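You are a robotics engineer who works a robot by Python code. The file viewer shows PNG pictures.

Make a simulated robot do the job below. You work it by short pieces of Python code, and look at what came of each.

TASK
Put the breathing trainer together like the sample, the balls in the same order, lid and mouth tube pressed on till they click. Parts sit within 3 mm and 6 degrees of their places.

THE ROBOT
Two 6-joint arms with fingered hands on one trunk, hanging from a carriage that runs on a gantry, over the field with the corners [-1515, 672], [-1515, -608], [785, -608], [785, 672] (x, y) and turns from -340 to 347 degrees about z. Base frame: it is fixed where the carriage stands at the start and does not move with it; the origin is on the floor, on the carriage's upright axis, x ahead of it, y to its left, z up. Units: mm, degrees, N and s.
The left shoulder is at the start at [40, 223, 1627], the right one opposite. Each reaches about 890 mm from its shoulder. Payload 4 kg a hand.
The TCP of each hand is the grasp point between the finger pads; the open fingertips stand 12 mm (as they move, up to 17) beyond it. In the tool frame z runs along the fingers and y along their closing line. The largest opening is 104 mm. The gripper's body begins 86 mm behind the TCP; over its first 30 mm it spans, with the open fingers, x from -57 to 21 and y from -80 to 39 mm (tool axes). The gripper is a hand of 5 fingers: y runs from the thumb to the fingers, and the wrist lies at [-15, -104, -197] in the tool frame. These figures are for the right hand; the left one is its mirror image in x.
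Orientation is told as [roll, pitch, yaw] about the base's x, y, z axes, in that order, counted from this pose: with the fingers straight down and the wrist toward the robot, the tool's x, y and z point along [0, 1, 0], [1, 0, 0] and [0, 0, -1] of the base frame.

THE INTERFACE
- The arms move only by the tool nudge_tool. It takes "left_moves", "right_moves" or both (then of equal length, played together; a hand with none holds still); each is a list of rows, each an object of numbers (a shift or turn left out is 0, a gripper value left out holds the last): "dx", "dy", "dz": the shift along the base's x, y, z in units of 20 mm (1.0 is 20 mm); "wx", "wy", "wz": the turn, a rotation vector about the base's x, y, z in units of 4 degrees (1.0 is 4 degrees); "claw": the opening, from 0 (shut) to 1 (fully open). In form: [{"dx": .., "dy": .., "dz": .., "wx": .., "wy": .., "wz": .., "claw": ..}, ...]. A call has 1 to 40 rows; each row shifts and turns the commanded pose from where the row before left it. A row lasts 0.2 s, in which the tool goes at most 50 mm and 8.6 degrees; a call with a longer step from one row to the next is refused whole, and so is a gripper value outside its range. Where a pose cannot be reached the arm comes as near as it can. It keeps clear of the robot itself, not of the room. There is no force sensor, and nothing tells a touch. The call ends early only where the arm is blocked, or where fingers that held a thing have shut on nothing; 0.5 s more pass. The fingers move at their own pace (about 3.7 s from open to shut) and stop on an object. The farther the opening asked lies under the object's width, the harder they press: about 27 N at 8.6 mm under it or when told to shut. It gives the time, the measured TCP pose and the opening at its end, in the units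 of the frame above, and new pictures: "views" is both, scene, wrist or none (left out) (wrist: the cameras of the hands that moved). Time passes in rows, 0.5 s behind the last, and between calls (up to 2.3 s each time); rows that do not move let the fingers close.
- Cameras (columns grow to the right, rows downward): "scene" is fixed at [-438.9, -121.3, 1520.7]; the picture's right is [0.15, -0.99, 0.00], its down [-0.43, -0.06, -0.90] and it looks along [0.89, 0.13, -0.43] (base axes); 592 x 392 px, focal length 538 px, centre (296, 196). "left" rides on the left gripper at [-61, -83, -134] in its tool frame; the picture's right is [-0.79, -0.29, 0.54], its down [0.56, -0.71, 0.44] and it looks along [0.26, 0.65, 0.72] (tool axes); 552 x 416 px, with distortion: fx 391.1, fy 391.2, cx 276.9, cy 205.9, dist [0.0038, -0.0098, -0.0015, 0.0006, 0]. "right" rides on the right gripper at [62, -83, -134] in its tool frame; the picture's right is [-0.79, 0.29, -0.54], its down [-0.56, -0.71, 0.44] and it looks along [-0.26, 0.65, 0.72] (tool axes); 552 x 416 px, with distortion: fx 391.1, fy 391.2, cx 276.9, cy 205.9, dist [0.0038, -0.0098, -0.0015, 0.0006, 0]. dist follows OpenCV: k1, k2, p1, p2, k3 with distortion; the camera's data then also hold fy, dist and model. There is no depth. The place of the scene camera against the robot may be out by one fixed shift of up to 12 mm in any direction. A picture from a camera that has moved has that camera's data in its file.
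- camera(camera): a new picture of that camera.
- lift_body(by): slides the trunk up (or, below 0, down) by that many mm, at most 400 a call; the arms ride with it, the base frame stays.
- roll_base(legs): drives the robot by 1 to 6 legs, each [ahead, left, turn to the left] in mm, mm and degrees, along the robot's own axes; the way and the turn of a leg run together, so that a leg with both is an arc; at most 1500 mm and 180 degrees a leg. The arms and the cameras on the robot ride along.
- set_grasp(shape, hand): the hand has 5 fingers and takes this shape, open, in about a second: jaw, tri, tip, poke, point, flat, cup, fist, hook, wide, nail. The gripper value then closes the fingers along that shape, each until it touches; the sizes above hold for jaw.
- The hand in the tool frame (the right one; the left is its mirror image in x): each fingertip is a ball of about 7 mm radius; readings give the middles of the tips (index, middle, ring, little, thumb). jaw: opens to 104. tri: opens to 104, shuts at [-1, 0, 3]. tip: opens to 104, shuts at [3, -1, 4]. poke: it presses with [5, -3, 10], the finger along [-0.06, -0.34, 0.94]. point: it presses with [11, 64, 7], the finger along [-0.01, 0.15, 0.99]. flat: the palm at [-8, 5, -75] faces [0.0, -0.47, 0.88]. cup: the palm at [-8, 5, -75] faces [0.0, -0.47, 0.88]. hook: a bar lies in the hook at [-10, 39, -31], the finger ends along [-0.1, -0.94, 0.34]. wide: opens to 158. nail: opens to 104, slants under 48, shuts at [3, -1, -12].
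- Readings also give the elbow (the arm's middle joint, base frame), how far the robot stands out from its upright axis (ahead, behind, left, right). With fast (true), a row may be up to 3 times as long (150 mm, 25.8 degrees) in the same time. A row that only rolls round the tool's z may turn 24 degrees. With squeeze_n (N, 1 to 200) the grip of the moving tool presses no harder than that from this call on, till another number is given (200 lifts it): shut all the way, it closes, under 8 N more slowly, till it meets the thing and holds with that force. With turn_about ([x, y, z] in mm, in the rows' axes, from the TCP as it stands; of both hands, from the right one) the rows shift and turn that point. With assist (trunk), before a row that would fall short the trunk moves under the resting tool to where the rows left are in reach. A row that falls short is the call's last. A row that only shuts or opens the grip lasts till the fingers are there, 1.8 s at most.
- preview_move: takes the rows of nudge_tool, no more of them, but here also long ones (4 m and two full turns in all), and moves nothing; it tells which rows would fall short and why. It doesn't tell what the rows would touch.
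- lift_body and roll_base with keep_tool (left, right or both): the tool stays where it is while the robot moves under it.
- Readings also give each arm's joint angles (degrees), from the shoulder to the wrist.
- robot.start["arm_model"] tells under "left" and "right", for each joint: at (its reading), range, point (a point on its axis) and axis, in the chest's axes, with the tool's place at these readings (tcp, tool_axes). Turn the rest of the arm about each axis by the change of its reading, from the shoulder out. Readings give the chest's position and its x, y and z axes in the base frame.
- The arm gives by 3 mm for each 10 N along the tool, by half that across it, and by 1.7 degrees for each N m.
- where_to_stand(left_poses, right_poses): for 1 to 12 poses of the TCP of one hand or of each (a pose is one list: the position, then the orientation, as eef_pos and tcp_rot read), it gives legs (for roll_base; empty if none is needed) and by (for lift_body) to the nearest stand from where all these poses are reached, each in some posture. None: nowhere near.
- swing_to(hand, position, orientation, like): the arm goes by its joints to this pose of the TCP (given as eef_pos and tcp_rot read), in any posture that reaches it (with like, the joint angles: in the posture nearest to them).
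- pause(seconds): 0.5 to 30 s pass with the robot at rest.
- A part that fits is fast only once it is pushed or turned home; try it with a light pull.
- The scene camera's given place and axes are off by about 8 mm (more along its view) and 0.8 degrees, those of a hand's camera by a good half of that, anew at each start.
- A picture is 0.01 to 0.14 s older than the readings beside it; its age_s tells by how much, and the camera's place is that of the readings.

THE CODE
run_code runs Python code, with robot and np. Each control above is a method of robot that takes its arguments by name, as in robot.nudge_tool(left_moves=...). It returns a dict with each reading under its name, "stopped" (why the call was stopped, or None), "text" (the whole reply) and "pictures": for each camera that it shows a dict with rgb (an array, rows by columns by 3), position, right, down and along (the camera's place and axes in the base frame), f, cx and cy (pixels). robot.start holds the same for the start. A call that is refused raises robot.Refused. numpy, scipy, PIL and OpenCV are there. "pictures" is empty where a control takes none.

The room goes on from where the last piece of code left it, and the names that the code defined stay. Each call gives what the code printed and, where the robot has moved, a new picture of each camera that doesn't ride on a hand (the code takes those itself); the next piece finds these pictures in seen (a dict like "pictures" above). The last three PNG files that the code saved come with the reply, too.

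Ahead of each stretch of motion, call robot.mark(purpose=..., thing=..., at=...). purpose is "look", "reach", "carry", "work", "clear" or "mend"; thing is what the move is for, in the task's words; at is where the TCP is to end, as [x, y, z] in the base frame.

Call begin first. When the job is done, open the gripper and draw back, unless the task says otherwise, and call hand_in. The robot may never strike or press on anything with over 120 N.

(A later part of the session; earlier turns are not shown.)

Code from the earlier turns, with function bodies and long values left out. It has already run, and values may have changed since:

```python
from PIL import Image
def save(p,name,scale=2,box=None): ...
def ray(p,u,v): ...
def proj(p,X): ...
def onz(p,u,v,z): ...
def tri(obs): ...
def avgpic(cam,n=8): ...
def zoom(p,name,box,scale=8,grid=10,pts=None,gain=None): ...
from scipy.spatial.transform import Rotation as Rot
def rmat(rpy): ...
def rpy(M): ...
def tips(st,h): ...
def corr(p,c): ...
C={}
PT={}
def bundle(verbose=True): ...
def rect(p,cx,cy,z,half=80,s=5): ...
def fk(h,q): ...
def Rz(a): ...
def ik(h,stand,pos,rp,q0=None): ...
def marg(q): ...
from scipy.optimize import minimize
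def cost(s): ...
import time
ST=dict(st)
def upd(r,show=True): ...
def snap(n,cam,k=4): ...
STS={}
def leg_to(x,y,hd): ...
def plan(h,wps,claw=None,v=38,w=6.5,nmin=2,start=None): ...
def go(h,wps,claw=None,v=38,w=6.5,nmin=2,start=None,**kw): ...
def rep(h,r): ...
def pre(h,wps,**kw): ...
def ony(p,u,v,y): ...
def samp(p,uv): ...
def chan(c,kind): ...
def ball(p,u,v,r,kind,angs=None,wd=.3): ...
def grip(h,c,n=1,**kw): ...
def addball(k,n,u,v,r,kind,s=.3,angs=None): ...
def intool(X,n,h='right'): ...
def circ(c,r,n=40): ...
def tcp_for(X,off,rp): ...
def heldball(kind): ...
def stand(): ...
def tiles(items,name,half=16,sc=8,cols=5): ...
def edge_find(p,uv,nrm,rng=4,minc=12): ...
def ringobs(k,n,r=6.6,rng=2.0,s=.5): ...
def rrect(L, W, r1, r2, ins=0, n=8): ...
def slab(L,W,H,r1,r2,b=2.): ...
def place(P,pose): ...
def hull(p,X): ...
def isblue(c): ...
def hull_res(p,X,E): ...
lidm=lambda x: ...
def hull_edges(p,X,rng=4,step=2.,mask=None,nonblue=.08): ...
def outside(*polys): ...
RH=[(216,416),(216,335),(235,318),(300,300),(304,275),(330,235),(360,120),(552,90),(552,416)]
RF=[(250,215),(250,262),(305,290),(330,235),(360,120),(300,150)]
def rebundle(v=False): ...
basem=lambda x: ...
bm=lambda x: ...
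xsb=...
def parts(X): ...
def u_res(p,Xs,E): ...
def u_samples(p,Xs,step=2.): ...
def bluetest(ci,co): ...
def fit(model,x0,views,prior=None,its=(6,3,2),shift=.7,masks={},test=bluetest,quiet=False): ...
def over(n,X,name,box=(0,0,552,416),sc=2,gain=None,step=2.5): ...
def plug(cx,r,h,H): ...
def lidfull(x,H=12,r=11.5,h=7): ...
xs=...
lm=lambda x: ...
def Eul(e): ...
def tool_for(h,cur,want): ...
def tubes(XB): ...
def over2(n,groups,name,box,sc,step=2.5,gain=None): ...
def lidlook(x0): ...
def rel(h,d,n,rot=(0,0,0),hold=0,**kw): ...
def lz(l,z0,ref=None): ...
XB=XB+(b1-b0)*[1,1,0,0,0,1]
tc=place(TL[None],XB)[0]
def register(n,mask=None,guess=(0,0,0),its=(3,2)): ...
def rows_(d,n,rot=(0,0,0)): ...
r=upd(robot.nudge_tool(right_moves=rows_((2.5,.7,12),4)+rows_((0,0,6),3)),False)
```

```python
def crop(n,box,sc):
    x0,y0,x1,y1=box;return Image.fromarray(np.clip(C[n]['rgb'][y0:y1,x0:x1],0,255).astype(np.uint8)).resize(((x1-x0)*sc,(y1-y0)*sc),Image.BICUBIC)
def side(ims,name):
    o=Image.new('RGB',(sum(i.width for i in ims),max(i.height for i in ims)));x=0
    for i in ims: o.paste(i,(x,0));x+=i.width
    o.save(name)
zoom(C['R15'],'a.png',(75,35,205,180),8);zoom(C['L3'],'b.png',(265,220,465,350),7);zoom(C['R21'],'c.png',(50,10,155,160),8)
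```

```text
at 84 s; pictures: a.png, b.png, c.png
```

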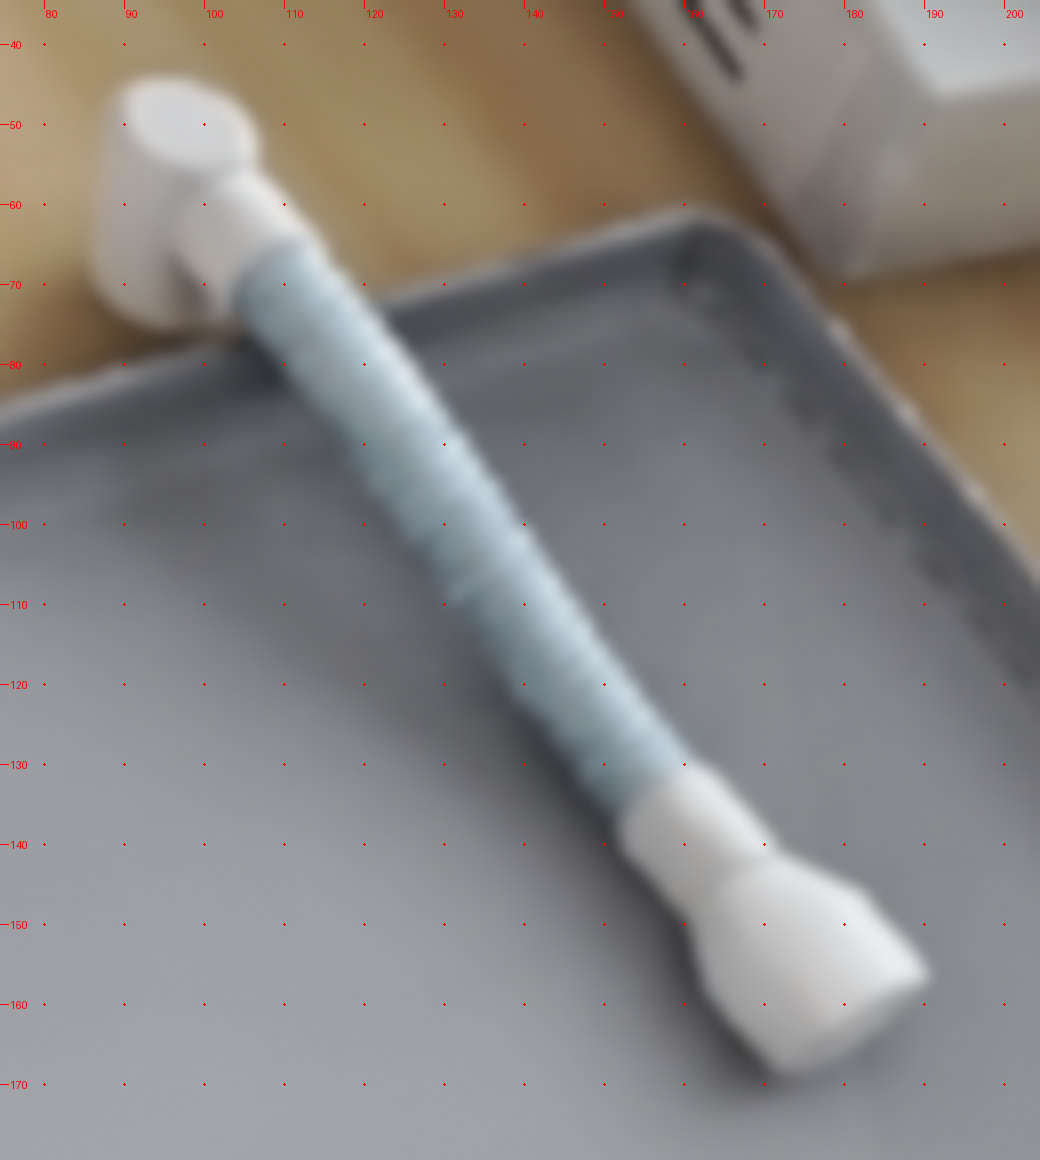

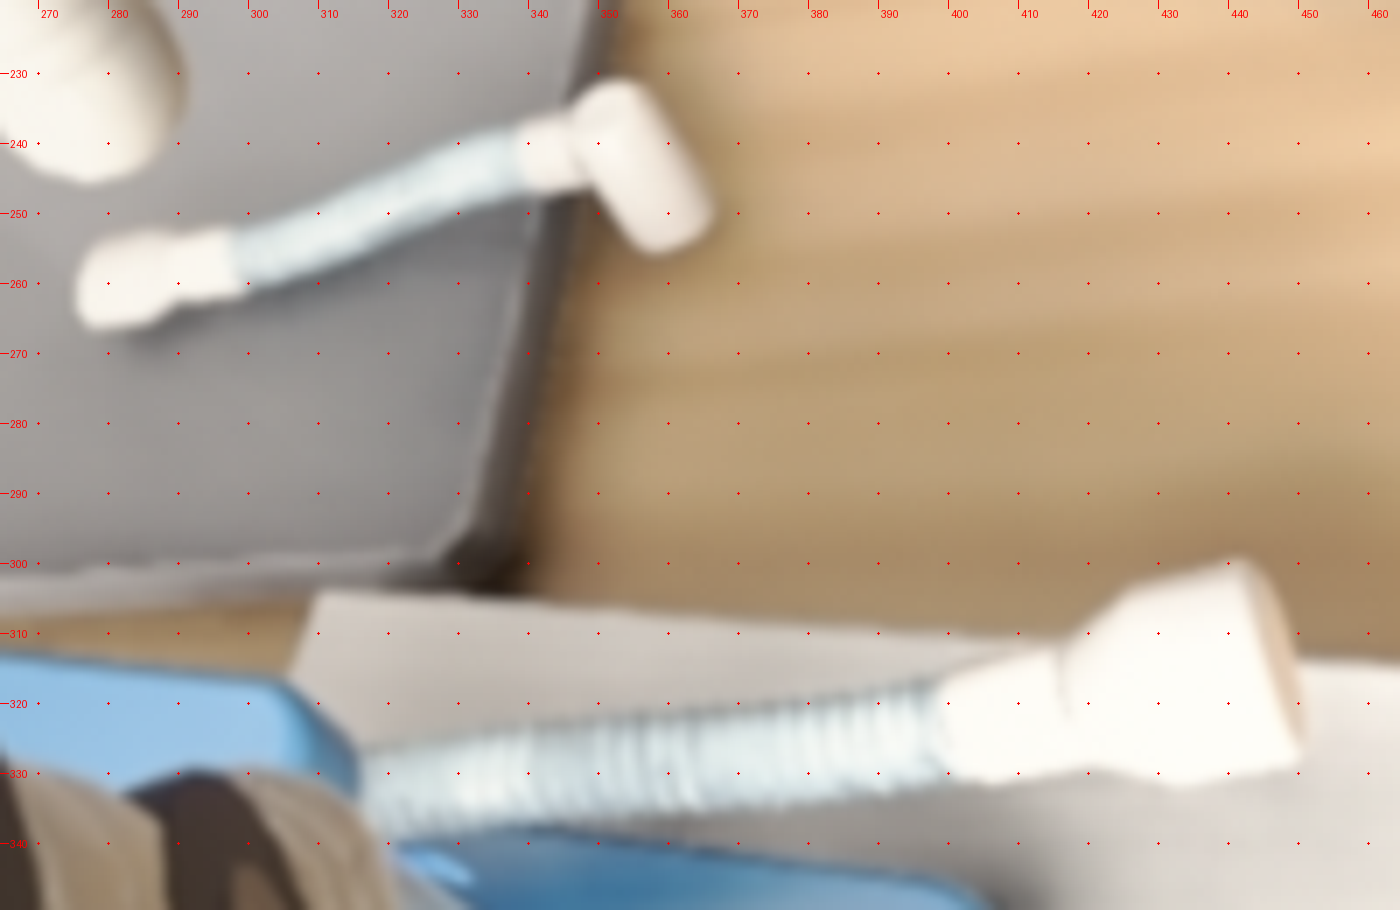

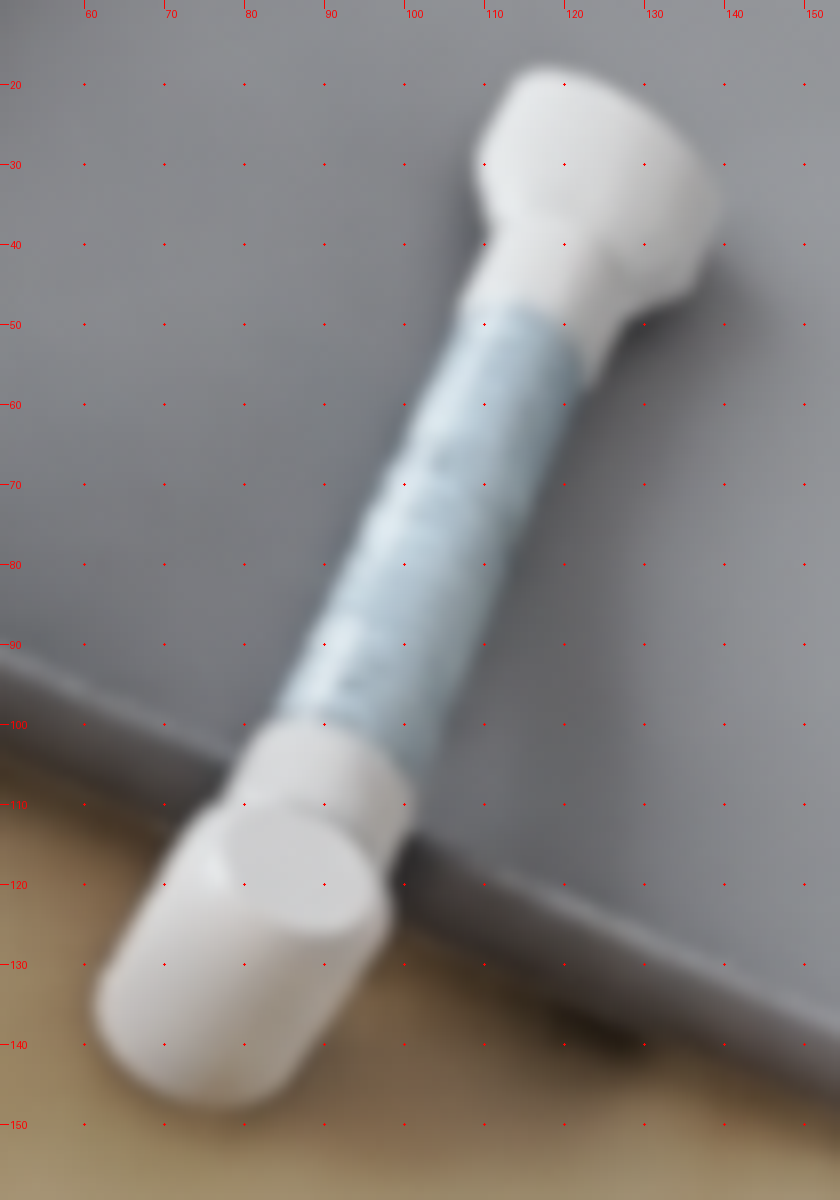

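```python
def ringx(x,z,ry,rz=None,n=16):
    a=np.linspace(0,2*np.pi,n,endpoint=False);return np.stack([np.full(n,x),ry*np.cos(a),z+(rz or ry)*np.sin(a)],1)
def tubeparts(s):
    re,he,z1,z2,rc,rh,x2,x3,x4,x5,my,mz=s;x1=24
    P=[np.vstack([circ([0,0,0],re-.6,24),circ([0,0,.8],re,24),circ([0,0,he-2],re,24),circ([0,0,he],re-2,24)])]
    P.append(np.vstack([ringx(3,z1,rc),ringx(x1,z1,rc)]))
    t=np.linspace(0,1,5);xx=x1-1+(x2-x1+2)*t;zz=z1+(z2-z1)*(3*t*t-2*t**3)
    P+=[np.vstack([ringx(xx[i]-.5,zz[i],rh),ringx(xx[i+1]+.5,zz[i+1],rh)]) for i in range(4)]
    P.append(np.vstack([ringx(x2,z2,rc),ringx(x3,z2,rc)]))
    P.append(np.vstack([ringx(x3-1,z2,rc-1),ringx(x4,z2,my,mz),ringx(x5,z2,my,mz-.5)]))
    return P
tm0=lambda x:[place(P,x[:6]) for P in tubeparts(x[6:])]
def whitetest(ci,co): return (ci[:,2]>co[:,2]+12)
print(tri([(C['R15'],98,49.7),(C['R21'],86.5,118),(C['L3'],351.3,235)]),tri([(C['R15'],181.5,162),(C['L3'],277,262),(C['L0'],490,130)]))
s0=[10,31,22,8,8,7,112,130,141,155,13,8]
t=time.time()
xt,E=fit(tm0,np.r_[560,130,861.5,0,0,2,s0],['R15','L3','R21','R29','L0','S0','R11','L9'],prior=[9,9,9,9,9,9]+[1,2,2,3,1,1,9,9,9,9,1,1],its=(5,3,2),test=whitetest,masks={'R11':outside(RH)})
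print(time.time()-t)
over('R15',tm0(xt),'a.png',(75,35,205,180),5);over('L3',tm0(xt),'b.png',(265,220,375,280),8);over('R21',tm0(xt),'c.png',(50,10,155,160),5)
```

```text
(array([558.1, 128.6, 892. ]), [0.8, 1.2, 0.5]) (array([705.8, 132.8, 870.6]), [3.2, 2.7, 0.9])
x [559.23 134.01 861.05   8.8   -0.5   -0.14   9.71  30.78  23.15   8.6    8.01   6.91 105.66 118.29 130.08 145.5   13.79   8.17] 
  sd [0.3  0.31 0.52 0.2  0.16 0.05 0.05 0.34 0.28 0.43 0.06 0.04 0.54 0.82 0.54 0.36 0.11 0.36] shift [-2.   0.2 -0.2 -0.2 -0.1 -0.1  1.5  0.4  1.1  0.   0.3 -0.7  1.4  0.6  0.3  0.4] {'R15': (171, 0.23), 'L3': (116, 0.43), 'R21': (164, 0.26), 'R29': (151, 0.17), 'L0': (90, 0.26), 'S0': (89, 0.28), 'R11': (93, 0.09), 'L9': (74, 0.3)}
10.744266033172607
at 84 s; pictures: a.png, b.png, c.png
```

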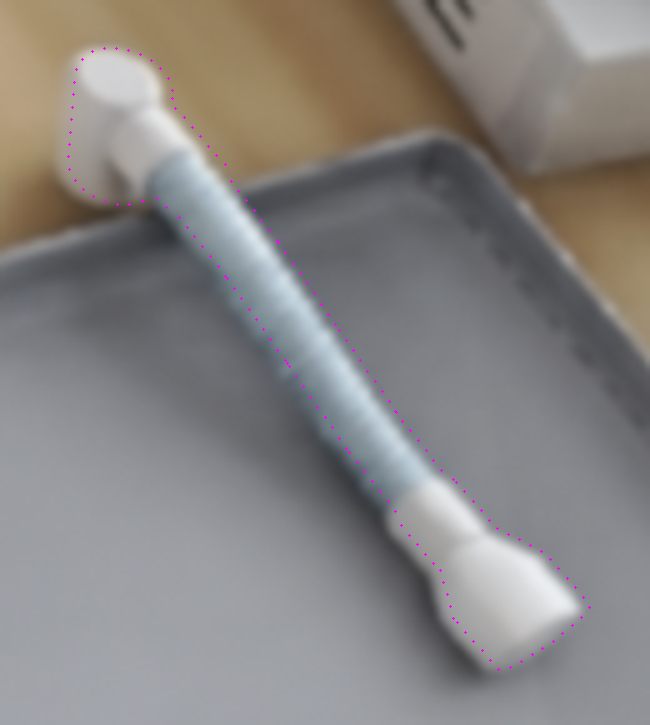

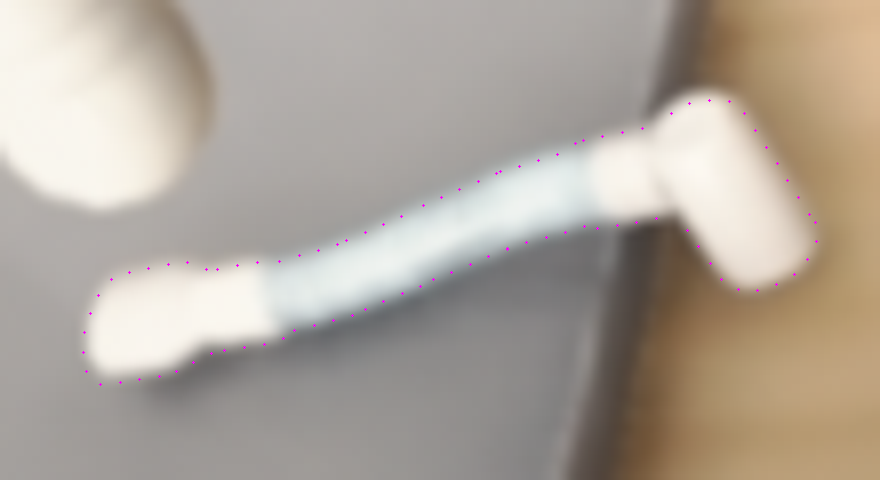

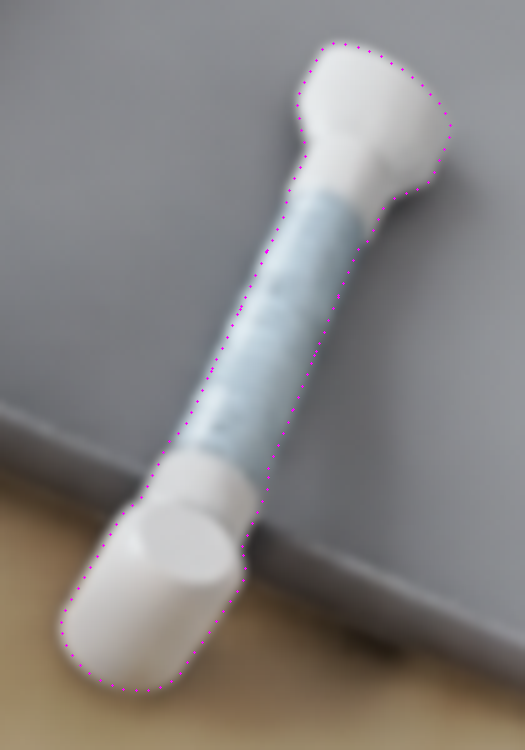

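```python
TP=tubeparts(xt[6:]);tm=lambda x:[place(P,x[:6]) for P in TP]
anyedge=lambda ci,co:np.linalg.norm(ci-co,axis=1)>18
xst,E=fit(tm,np.r_[557,302,923,0,0,192.],['L0','L3','R6','R9','R13','R14','R20','S0','R8','R10'],prior=[9,9,9,9,9,9],its=(5,3,2),test=anyedge,masks={**{n:outside(RH,RF) for n in('R9','R13','R14','R20','R8','R10')},'L3':lambda E:E[:,0]>320})
xsb2,E=fit(bm,xsb+[0,0,1,0,0,0],['S0','L0','R6','R20','L3','L9','R15','R9','R14'],prior=[9,9,9,.01,.01,9],masks={n:outside(RH,RF) for n in('R9','R14','R20')},its=(3,2))
print('rel',Rz(-xsb2[5])@(xst[:3]-xsb2[:3]),xst[5]-xsb2[5],'box',np.degrees(np.arctan2(*(PT['boxc']-PT['boxn'])[1::-1])),'lid',xs[:3]-xsb2[:3])
over('L3',tm(xst),'a.png',(290,280,465,360),6);over('R6',tm(xst),'b.png',(165,0,330,100),6);over('L0',tm(xst),'c.png',(360,295,490,416),6)
```

```text
x [556.82 301.46 923.79   0.61   0.09 190.23] 
  sd [0.25 0.4  0.36 0.33 0.08 0.08] shift [ 0.8  0.1  0.2  0.1 -0.4 -0.5  0.1  0.   0.5 -0.1  0.3 -0.5  0.1 -0.5 -0.2 -0.1 -2.   0.3  1.  -1.5] {'L0': (138, 0.19), 'L3': (120, 0.35), 'R6': (158, 0.36), 'R9': (104, 0.4), 'R13': (79, 0.38), 'R14': (48, 0.29), 'R20': (81, 0.21), 'S0': (125, 0.33), 'R8': (67, 1.14), 'R10': (81, 0.25)}
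x [522.45 334.1  919.73   0.    -0.    -7.74] 
  sd [0.46 0.71 0.81 0.01 0.01 0.15] shift [ 0.5 -1.1  0.9  0.4  0.1 -1.9  0.4 -1.8 -0.  -4.2  0.6 -1.3 -2.3 -3.   0.2 -1.8  0.3 -1.5] {'S0': (83, 0.13), 'L0': (77, 0.65), 'R6': (75, 0.09), 'R20': (39, 0.11), 'L3': (71, 0.36), 'L9': (55, 0.18), 'R15': (40, 0.12), 'R9': (25, 0.16), 'R14': (7, 0.11)}
rel [ 38.45458314 -27.71519215   4.05638699] 197.97068370980003 box -8.152373651652804 lid [ -0.27051705  11.24026698 128.93801436]
at 84 s; pictures: a.png, b.png, c.png
```

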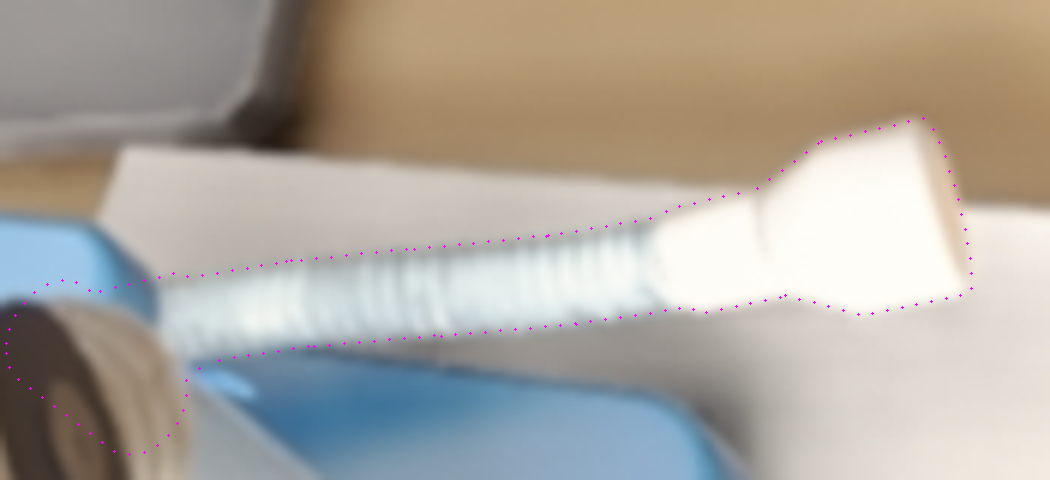

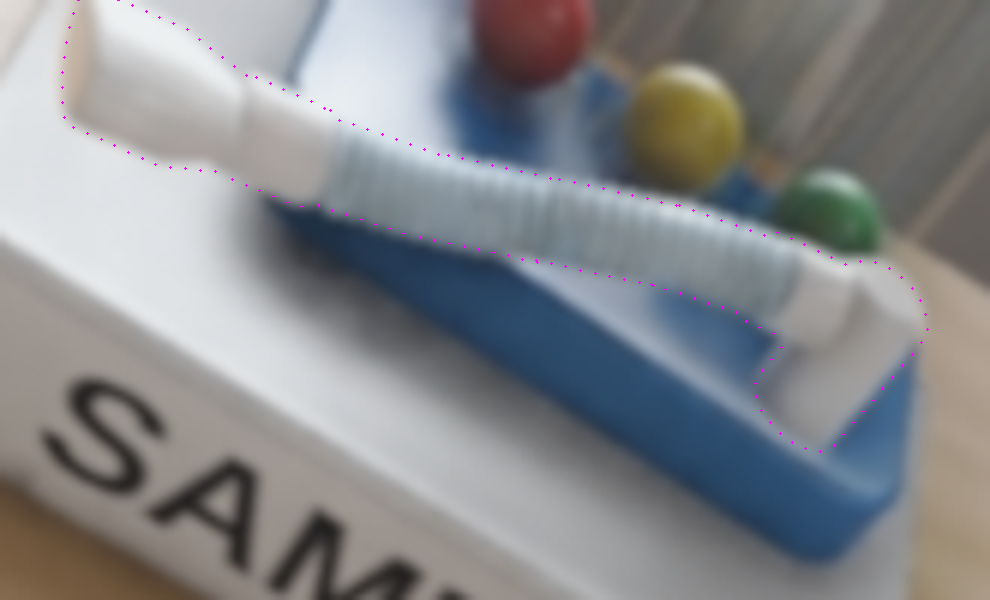

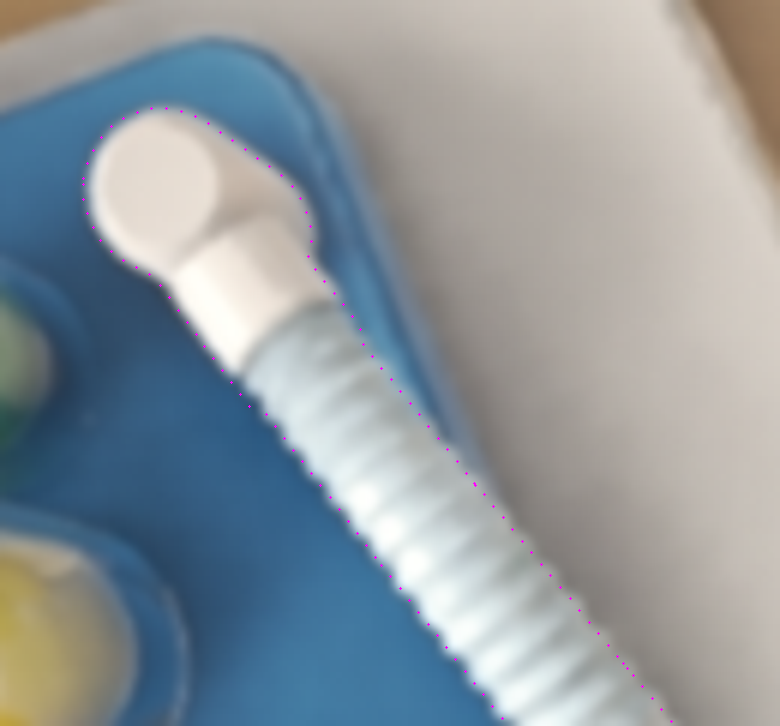

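```python
def world(h,q,s):
    p,M,_=fk(h,q);Z=Rz(s[2]);return Z@p+[s[0],s[1],s[3]],Z@M
def longrows(h,poses):
    p=np.array(ST[h+'_eef_pos']);M=rmat(ST[h+'_tcp_rot']);rows=[]
    for p2,M2 in poses:
        rows.append(dict(zip(('dx','dy','dz','wx','wy','wz'),map(float,np.r_[(p2-p)/20,np.degrees(Rot.from_matrix(M2@M.T).as_rotvec())/4]))));p,M=p2,M2
    return rows
t=time.time()
for pit in (0,12,24,36):
    out=[]
    for rol in (-11,-14,-17,-20):
        ps=[world('right',[pit,0,0,55,0,-55,0],stand()),world('right',[pit,rol,0,55,0,-55,0],stand())]
        out.append(robot.preview_move(right_moves=longrows('right',ps))['text'].startswith('every'))
    print(pit,out)
print(time.time()-t)
```

```text
0 [True, False, False, False]
12 [True, False, False, False]
24 [True, False, False, False]
36 [True, True, True, False]
3.003618001937866
at 84 s; pictures: scene
```

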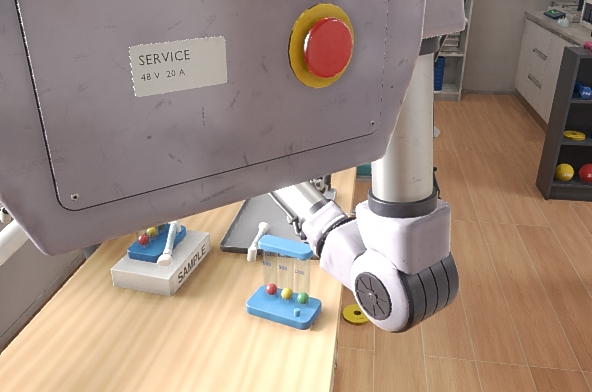

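```python
def marg2(q):
    lim=np.interp(q[0],[24,36,45],[-12,-17.5,-21]);return min(q[1]-lim,(q[3]-22)/3,(144-q[3])/2,(abs(q[5])-12)/3,(115-abs(q[5]))/2)
def hosez(x):
    s=xt[6:];t=np.clip((x-23)/(s[6]-22),0,1);return s[2]+(s[3]-s[2])*(3*t*t-2*t**3)
def left_grasp(xt,gx,lean,back=0):
    # hand over the hose, fingers toward the tube's -y, top leaning to the mouthpiece
    M=Rz(xt[5])@Eul([0,lean,0])@rmat((0,-back,-90));g=place(np.array([[gx,0,hosez(gx)]]),xt)[0]
    return g-M@[1,0,3.5],M
def moved(pose,a,b):
    D=Eul(b[3:6])@Eul(a[3:6]).T;return np.array(b[:3])+D@(pose[0]-a[:3]),D@pose[1]
GOAL=np.array([356,1.5,878.5,0,0,90.6])
G=left_grasp(xt,84,12);GP=moved(G,xt,GOAL);print(G[0],rpy(G[1]),GP[0],rpy(GP[1]))
for P,yw in [(10,45),(5,55),(0,60),(0,68)]:
    rpR=(0,P,yw);TR=tcp_for((356,1.5,917),(11,63,0),rpR)
    def sol(s): return [ik('left',s,GP[0]+[0,0,15],rpy(GP[1])),ik('right',s,TR+[0,0,5],rpR)]
    def cost(s): return -min(marg2f(q)-e for q,e,_ in sol(s))+max(0,-260-s[0])*.1
    marg2f=marg2
    s0=np.array([-230,0,3,1400.])
    r=minimize(cost,s0,method='Nelder-Mead',options=dict(maxfev=90,initial_simplex=[s0]+[s0+d for d in np.diag([40,40,8,50])]))
    print(P,yw,r.x.round(0),r.fun,[q for q,_,_ in sol(r.x)])
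```

```text
[642.87737206 132.09197997 876.50422078] [-12.           0.         -90.13698464] [354.56681716  85.27058795 893.31748931] [-12.49621697  -8.8001379    0.6       ]
10 45 [-260.   16.   -0. 1539.] 0.16666666666666607 [array([ 28., -14.,  -0.,  29., -21., -12.,  24.]), array([ 36., -15.,  -0.,  35.,   6., -50., -41.])]
5 55 [-260.    7.   -7. 1498.] -1.5624525713703257 [array([ 17., -10.,   0.,  59.,  -9., -29.,  15.]), array([ 44., -19.,   0.,  27.,  14., -52., -58.])]
0 60 [-256.   -2.   -6. 1494.] -2.0 [array([ 16., -10.,  -0.,  62.,  -7., -31.,  13.]), array([ 42., -17.,  -0.,  29.,  23., -54., -67.])]
0 68 [-251.  -74.    1. 1489.] -3.0 [array([ 18.,  -8.,  -0.,  62.,   5., -34.,  -1.]), array([ 42., -16.,  -0.,  31.,  23., -56., -68.])]
at 84 s; pictures: none, as the robot has not moved
```

```python
G=left_grasp(xt,80,11);GP=moved(G,xt,GOAL)
rpR=(0,0,66);TR=tcp_for((356,1.5,917),(11,63,0),rpR)
def sol(s): return [ik('left',s,GP[0]+[0,0,15],rpy(GP[1])),ik('right',s,TR+[0,0,5],rpR)]
s0=np.array([-230,-60,0.])
r=minimize(lambda s:-min(marg2(q)-e for q,e,_ in sol(np.r_[s,1520])),s0,method='Nelder-Mead',options=dict(maxfev=80,initial_simplex=[s0]+[s0+d for d in np.diag([20,30,5])]))
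print(r.x,r.fun,sol(np.r_[r.x,1520]))
sp=(255,-25,0,1520)
for dz in(0,60,180): print(ik('left',sp,G[0]+[0,0,dz],rpy(G[1]),[15,0,0,80,40,-90,-70]))
robot.mark(purpose='reach',thing='mouth tube',at=list(map(float,G[0])))
upd(robot.set_grasp(shape='tri',hand='left'),False)
upd(robot.roll_base(legs=[leg_to(255,-25,0)]))
snap('L30','left',8);snap('S30','scene',8);save(C['L30'],'l.png')
```

```text
[-230.71180556  -56.38020833   -0.95920139] -2.6666666666666665 [(array([ 15.,  -9.,   0.,  59.,  -0., -28.,   3.]), 0.0, array([ -71.,  107., 1200.])), (array([ 39., -16.,   0.,  30.,  23., -52., -70.]), 0.0, array([  40., -186., 1284.]))]
(array([ 13.,  -1.,   0.,  67.,  36., -90., -89.]), 0.0, array([ 400.,  190., 1191.]))
(array([   9.,   -2.,    0.,   83.,   36., -100.,  -82.]), 0.0, array([ 380.,  189., 1185.]))
(array([   9.,   -2.,    0.,  105.,   41., -118.,  -67.]), 0.0, array([ 381.,  189., 1186.]))
t 87.7 stopped None chest [255.5, -26.1, 1520.9] [253.3, -25.5, -0.4]
left [716.5, 84.4, 1149.9] [-0.2, -15.8, -82.2] 101.8 [14.8, 2.1, 0.0, 111.1, 57.1, -104.8, -55.7]
right [613.4, -392.0, 1074.9] [-0.1, 0.1, -54.5] 52.1 [-12.8, 2.4, 0.0, 120.3, -27.4, -85.2, 52.0]
at 88 s; pictures: scene, l.png
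```

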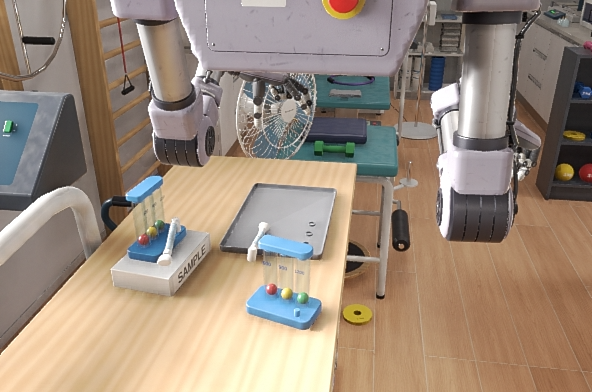

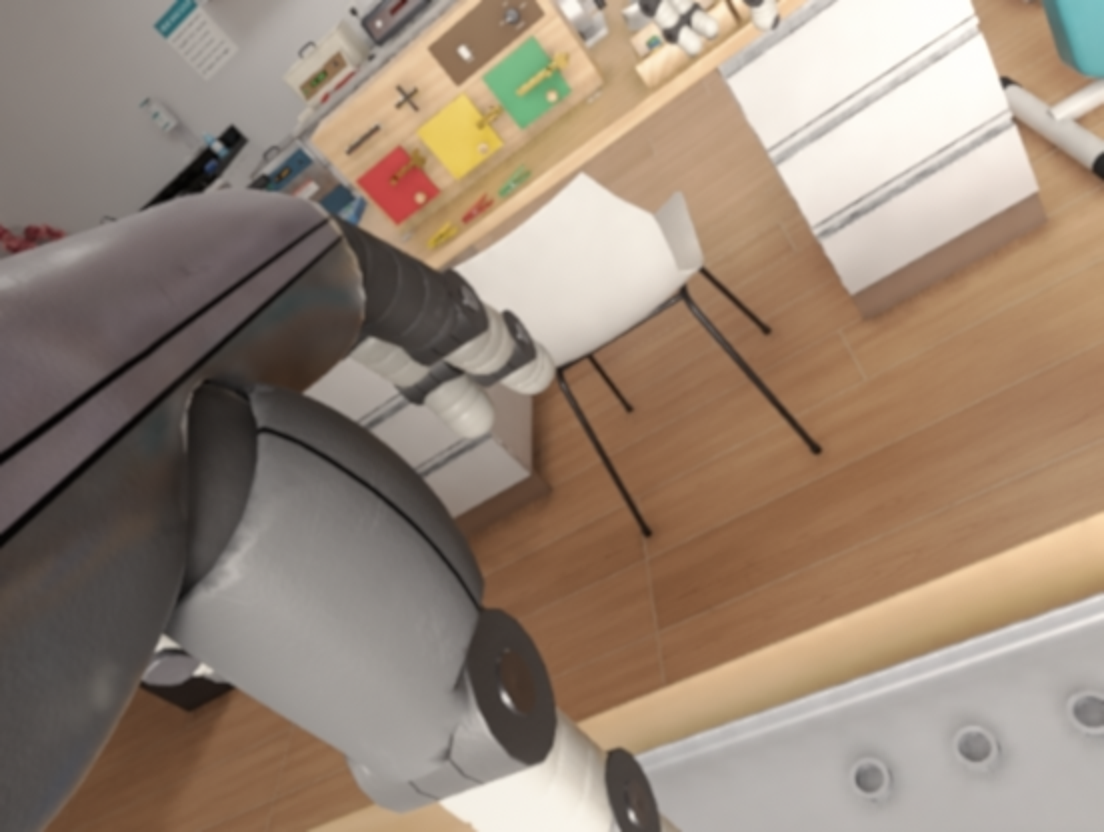

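```python
rp=rpy(G[1]);print(G[0],rp)
w=[((675,118,1020),(-4,-11,-86)),(G[0]+[6,0,40],rp)]
txt=robot.preview_move(left_moves=plan('left',w+[(G[0],None)]))['text'];print(txt)
if txt.startswith('every'):
    go('left',w,claw=.3)
    print(ST['left_fingertips'])
    snap('L31','left',8);snap('S31','scene',6)
    zoom(C['L31'],'a.png',(0,0,552,416),2,grid=0,pts=np.vstack([u_samples(C['L31'],tm(xt),3)[0],proj(C['L31'],tips(ST,'left'))]))
    zoom(C['S31'],'b.png',(215,175,315,275),9,grid=0,pts=proj(C['S0'],tips(ST,'left')))
```

```text
[638.80646113 131.9691374  877.32099174] [-11.           0.         -90.13698464]
every row is in reach
left fingertips at the last pose, as now bent (base frame): [[629.0, 73.0, 877.0], [649.0, 73.0, 872.0], [676.0, 139.0, 927.0], [693.0, 142.0, 931.0], [640.0, 192.0, 877.0]]
t 90.3 stop None left [645.6, 132.2, 917.1] [-10.7, 0.1, -90.2] w 32.3 [10.8, -1.0, 0.0, 77.0, 36.3, -96.6, -84.5] chest [255.8, -26.5, 1520.8]
[[-7.8, 22.9, 3.8], [9.7, 22.8, 4.0], [26.4, -7.1, -55.3], [41.7, -10.0, -62.5], [-1.1, -24.2, 3.2]]
at 90 s; pictures: scene, a.png, b.png
```

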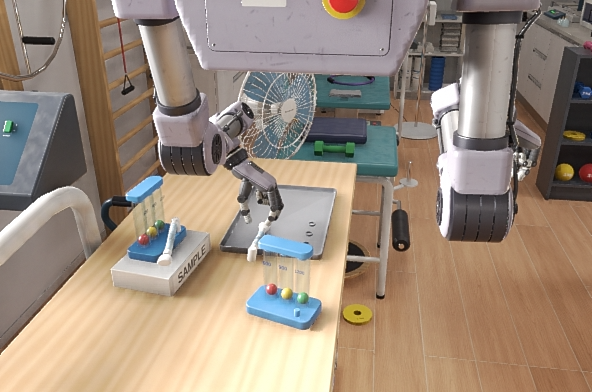

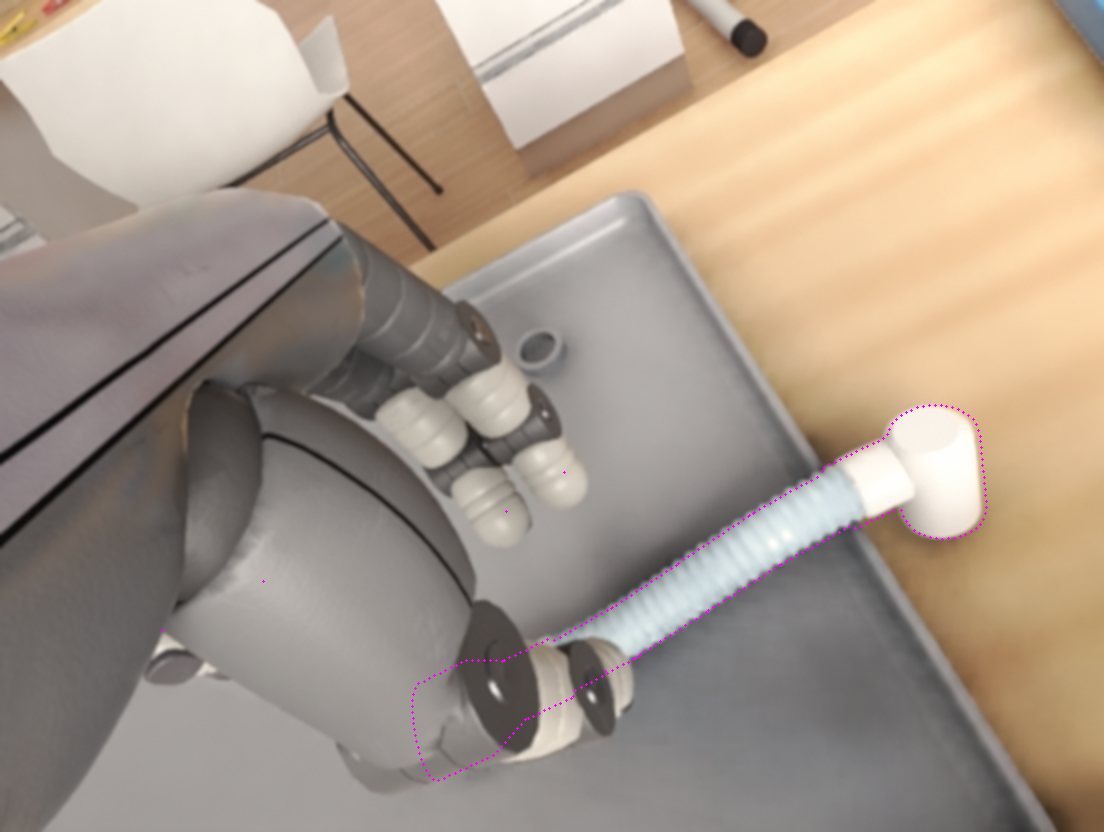

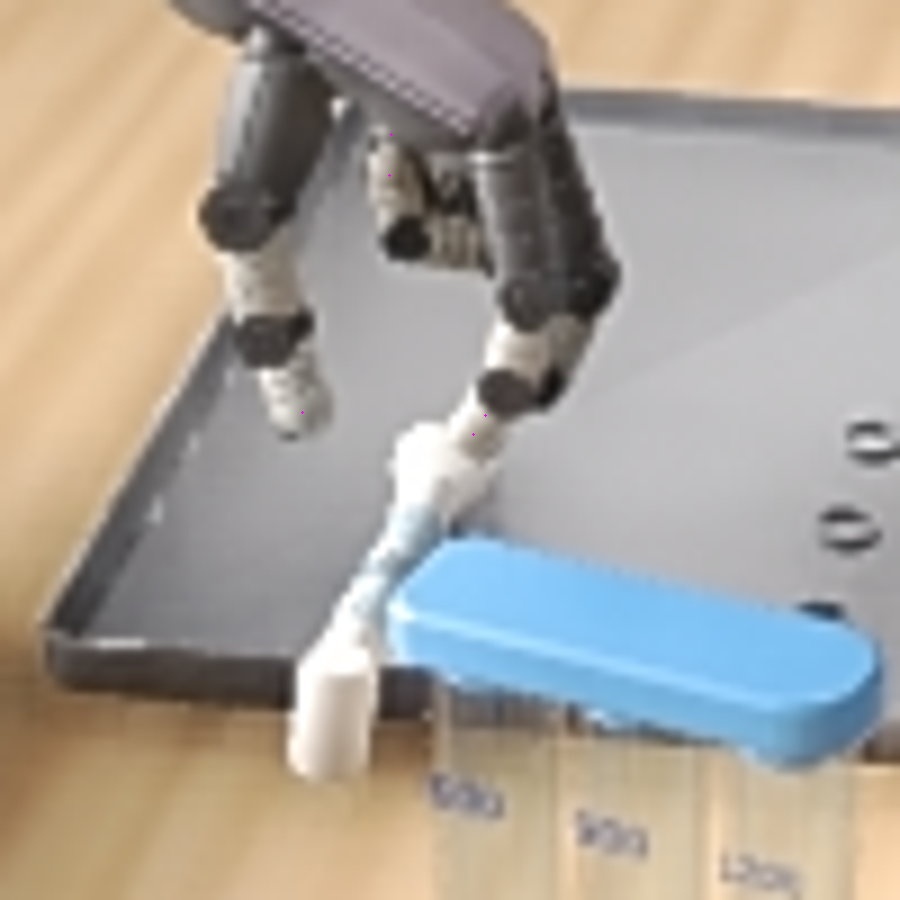

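```python
go('left',[(G[0]+[.5,0,.6],rp)],v=14,claw=.26)
snap('L32','left',6)
zoom(C['L32'],'a.png',(180,100,552,416),3,grid=0,pts=np.vstack([u_samples(C['L32'],tm(xt),3)[0],proj(C['L32'],tips(ST,'left'))]))
print(tips(ST,'left').round(1))
grip('left',0,2,squeeze_n=15)
snap('L33','left',6);snap('S33','scene',6)
zoom(C['L33'],'b.png',(180,100,552,416),3,grid=0,pts=np.vstack([u_samples(C['L33'],tm(xt),3)[0],proj(C['L33'],tips(ST,'left'))]))
```

```text
t 92.2 stop None left [640.2, 132.1, 880.4] [-11.3, -0.1, -90.2] w 26.0 [12.7, -0.9, 0.0, 66.9, 36.3, -90.4, -89.1] chest [255.9, -26.5, 1520.8]
[[632.3 111.  878.2]
 [649.  111.  874.2]
 [676.9 139.2 929.4]
 [693.4 142.  933.5]
 [639.9 152.8 878.1]]
t 93.9 stop None left [638.9, 132.4, 877.9] [-11.4, 0.0, -90.2] w 8.5 [12.5, -0.8, 0.0, 67.0, 36.3, -90.4, -89.1] chest [255.8, -26.5, 1520.8]
[[-6.0, 10.6, 4.1], [10.1, 10.5, 4.0], [26.5, -6.7, -61.6], [41.9, -8.8, -67.2], [0.0, -11.8, 2.9]]
at 94 s; pictures: scene, a.png, b.png
```

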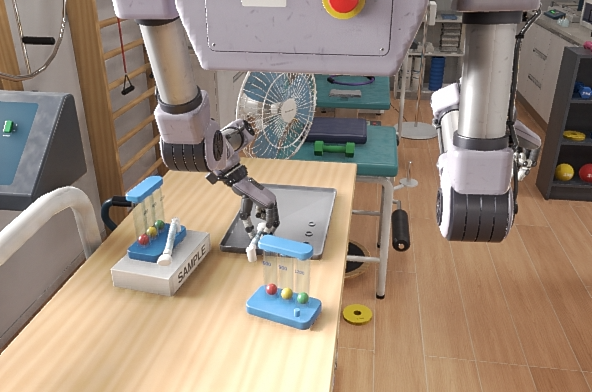

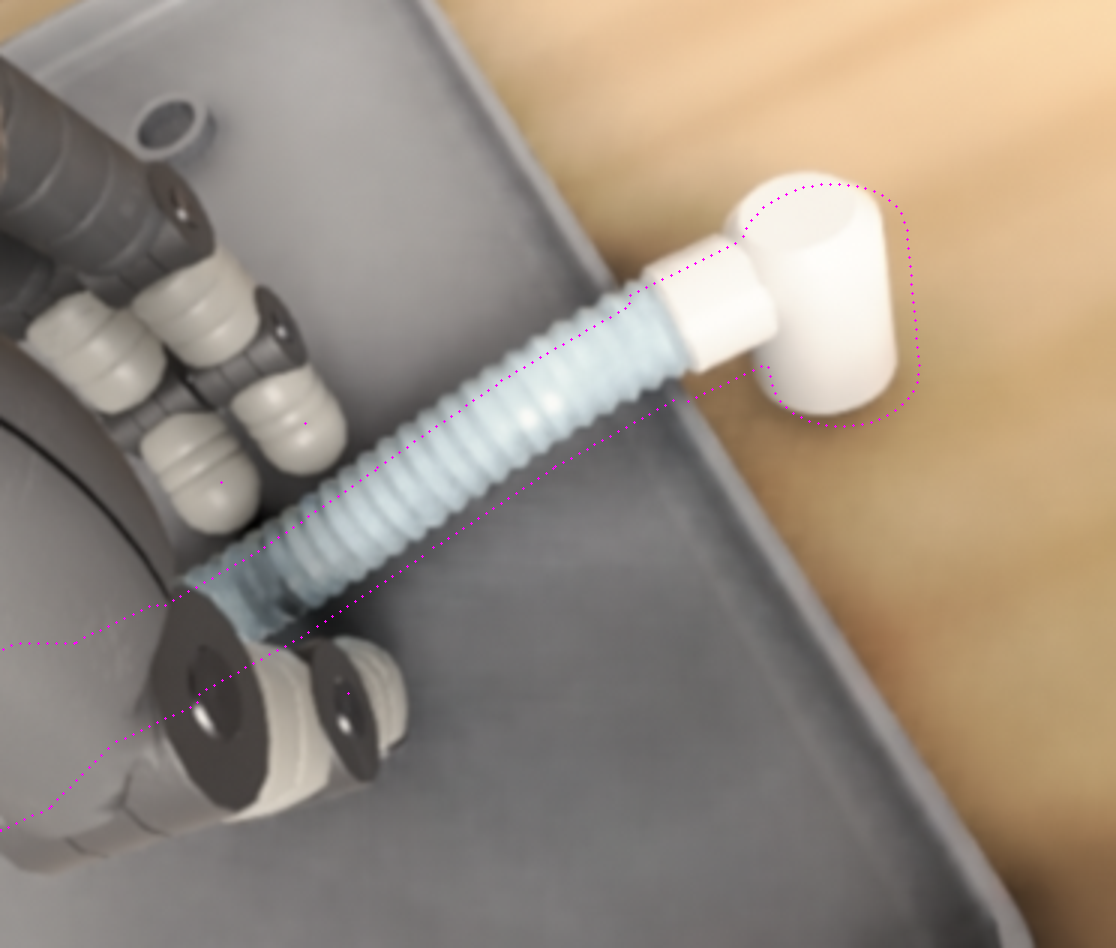

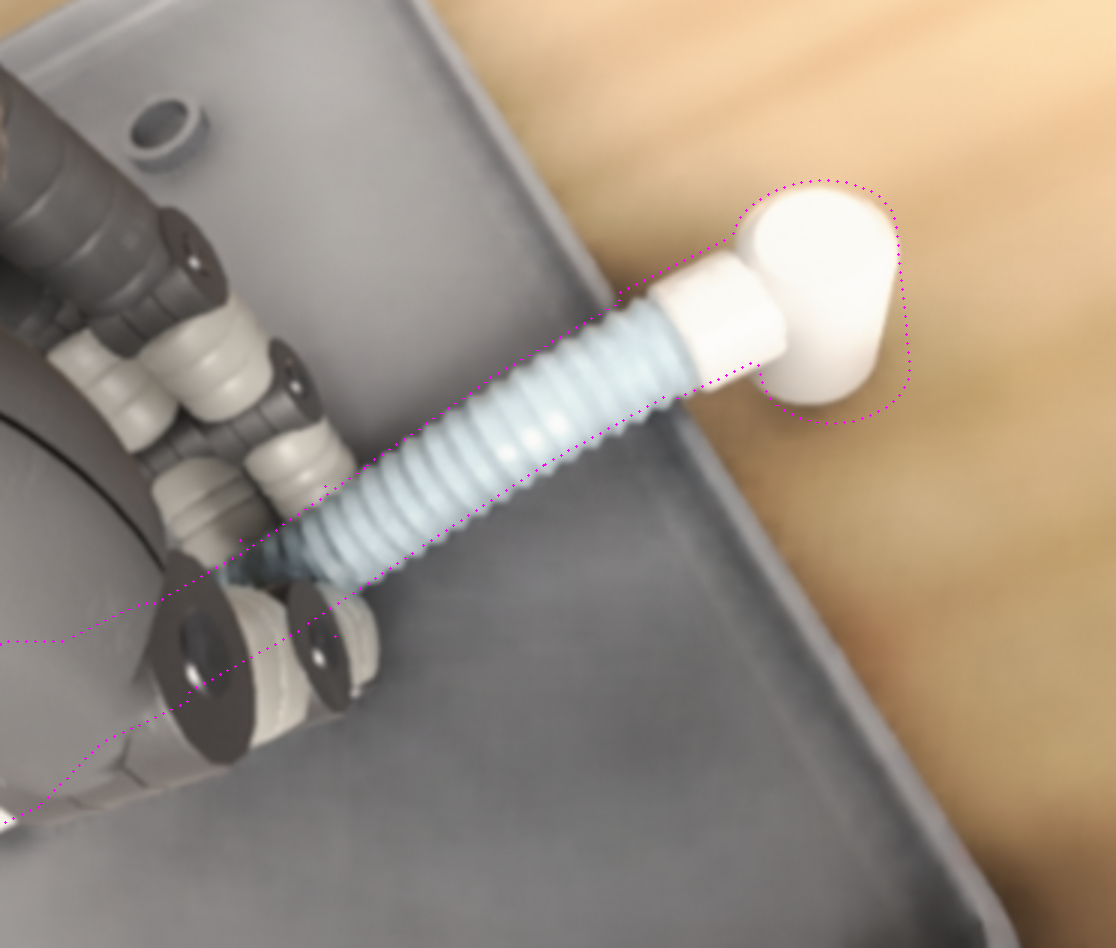

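```python
LH=[(0,0),(0,416),(312,416),(312,305),(300,288),(303,250),(290,210),(250,150),(170,90)]
C['S33']=C['S0']|{'rgb':C['S33']['rgb']}
SL=[(256,243),(262,232),(315,240),(315,275),(258,275)]
x33,E=fit(tm,xt[:6]+[1,-6,0,-20,0,0],['L33','S33'],prior=[9,9,2,20,3,5],its=(8,4,2),test=lambda a,b:np.linalg.norm(a-b,axis=1)>18,masks={'L33':outside(LH),'S33':lambda E:(E[:,1]>243)&(E[:,0]<259)},shift=.5)
over('L33',tm(x33),'a.png',(230,130,520,330),4);over('S33',tm(x33),'b.png',(230,205,295,275),14,step=1.5)
hand=(np.array(ST['left_eef_pos']),rmat(ST['left_tcp_rot']));GP=moved(hand,x33,GOAL);print(GP[0],rpy(GP[1]))
```

```text
x [559.78 127.17 858.98  -7.2   -0.63   1.43] 
  sd [0.26 0.25 0.4  0.29 0.29 0.18] shift [ 0.1 -0.1 -1.4 -0.8] {'L33': (219, 0.3), 'S33': (43, 0.22)}
[354.19281175  80.91555526 896.80869316] [-12.23958812   7.17732233  -1.03997412]
at 94 s; pictures: a.png, b.png
```

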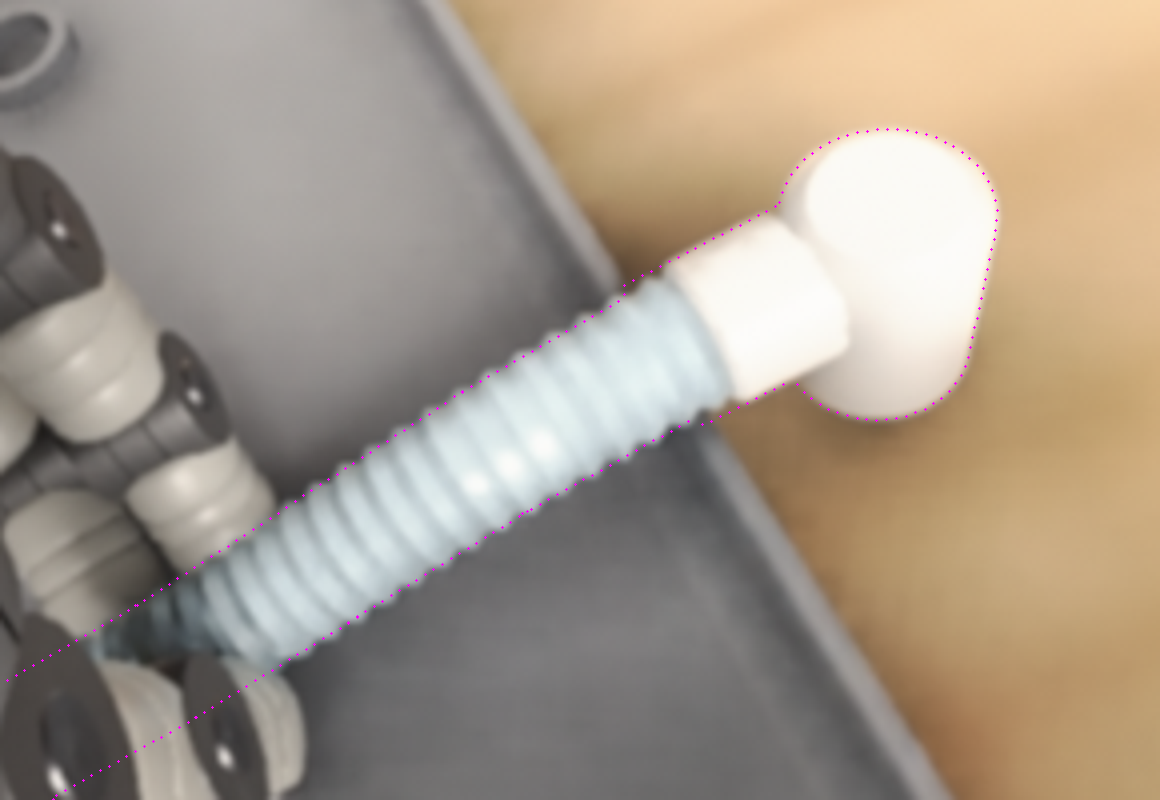

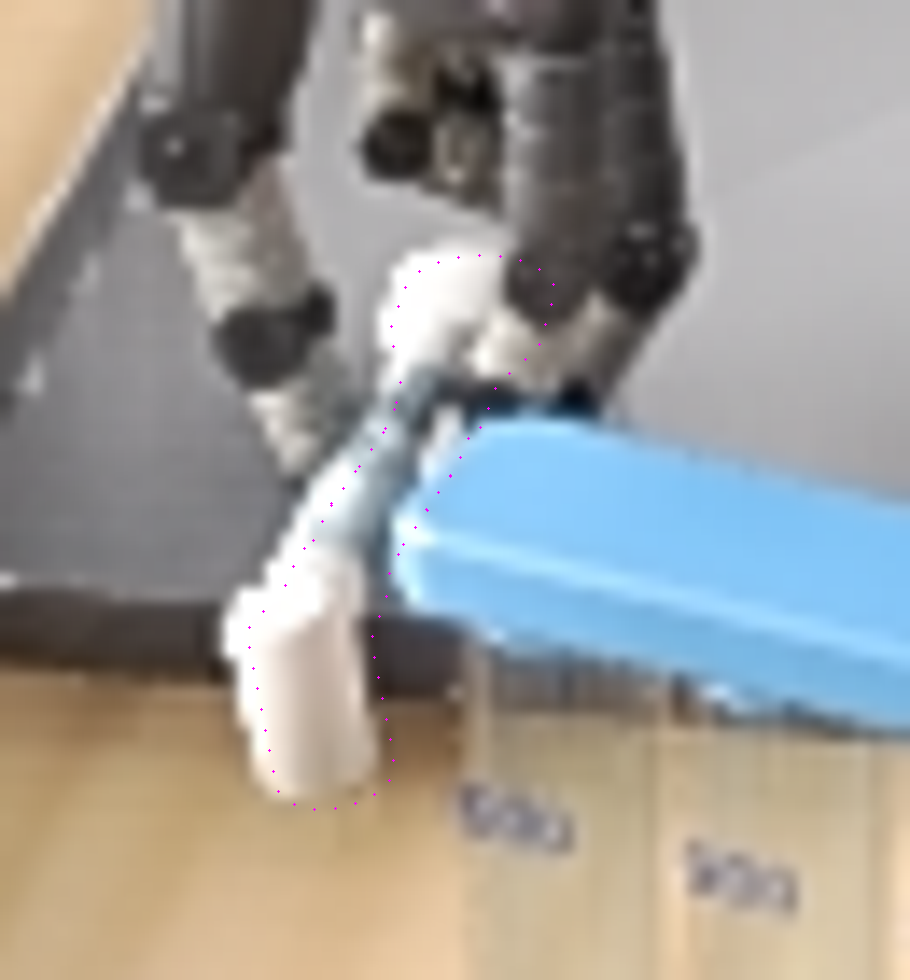

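```python
def toolcam(n,sn,h):
    s=STS[sn];M=rmat(s[h+'_tcp_rot']);F=np.diag([-1,1,1.]) if h=='right' else np.eye(3);q=dict(C[n])
    q['position']=F@M.T@(q['position']-s[h+'_eef_pos'])
    for k in('right','down','along'): q[k]=F@M.T@q[k]
    return q
C['S31']=C['S0']|{'rgb':C['S31']['rgb']}
a,b,c=toolcam('L7','L7','right'),toolcam('L8','L8','right'),toolcam('S33','S33','left')
mcp=tri([(a,361,232),(b,297.5,35.8),(toolcam('S31','S31','left'),271,188.9)]);print(mcp)
# the seated lid and 600 tube as they would stand to this hand at the goal
lidw=lm(np.r_[tc[:2],1003,0,0,XB[5]])[0];t1w=tubes(XB)[0]
lt=[(P-GP[0])@GP[1] for P in(lidw,t1w)]
zoom(a,'a.png',(300,140,460,320),5,grid=0,pts=np.vstack([u_samples(a,P,2)[0] for P in lt]+[proj(a,mcp[0])]))
zoom(b,'b.png',(240,0,400,120),6,grid=0,pts=np.vstack([u_samples(b,P,2)[0] for P in lt]+[proj(b,mcp[0])]))
zoom(c,'c.png',(225,165,315,255),10,grid=0,pts=np.vstack([u_samples(c,P,1)[0] for P in lt]+[proj(c,mcp[0])]))
print('knuckle at goal',GP[0]+GP[1]@mcp[0])
```

```text
(array([ -8.1,  30.5, -78.3]), [2.2, 2.2, 0.6])
knuckle at goal [394.37986036  88.87119427 970.62237029]
at 94 s; pictures: a.png, b.png, c.png
```

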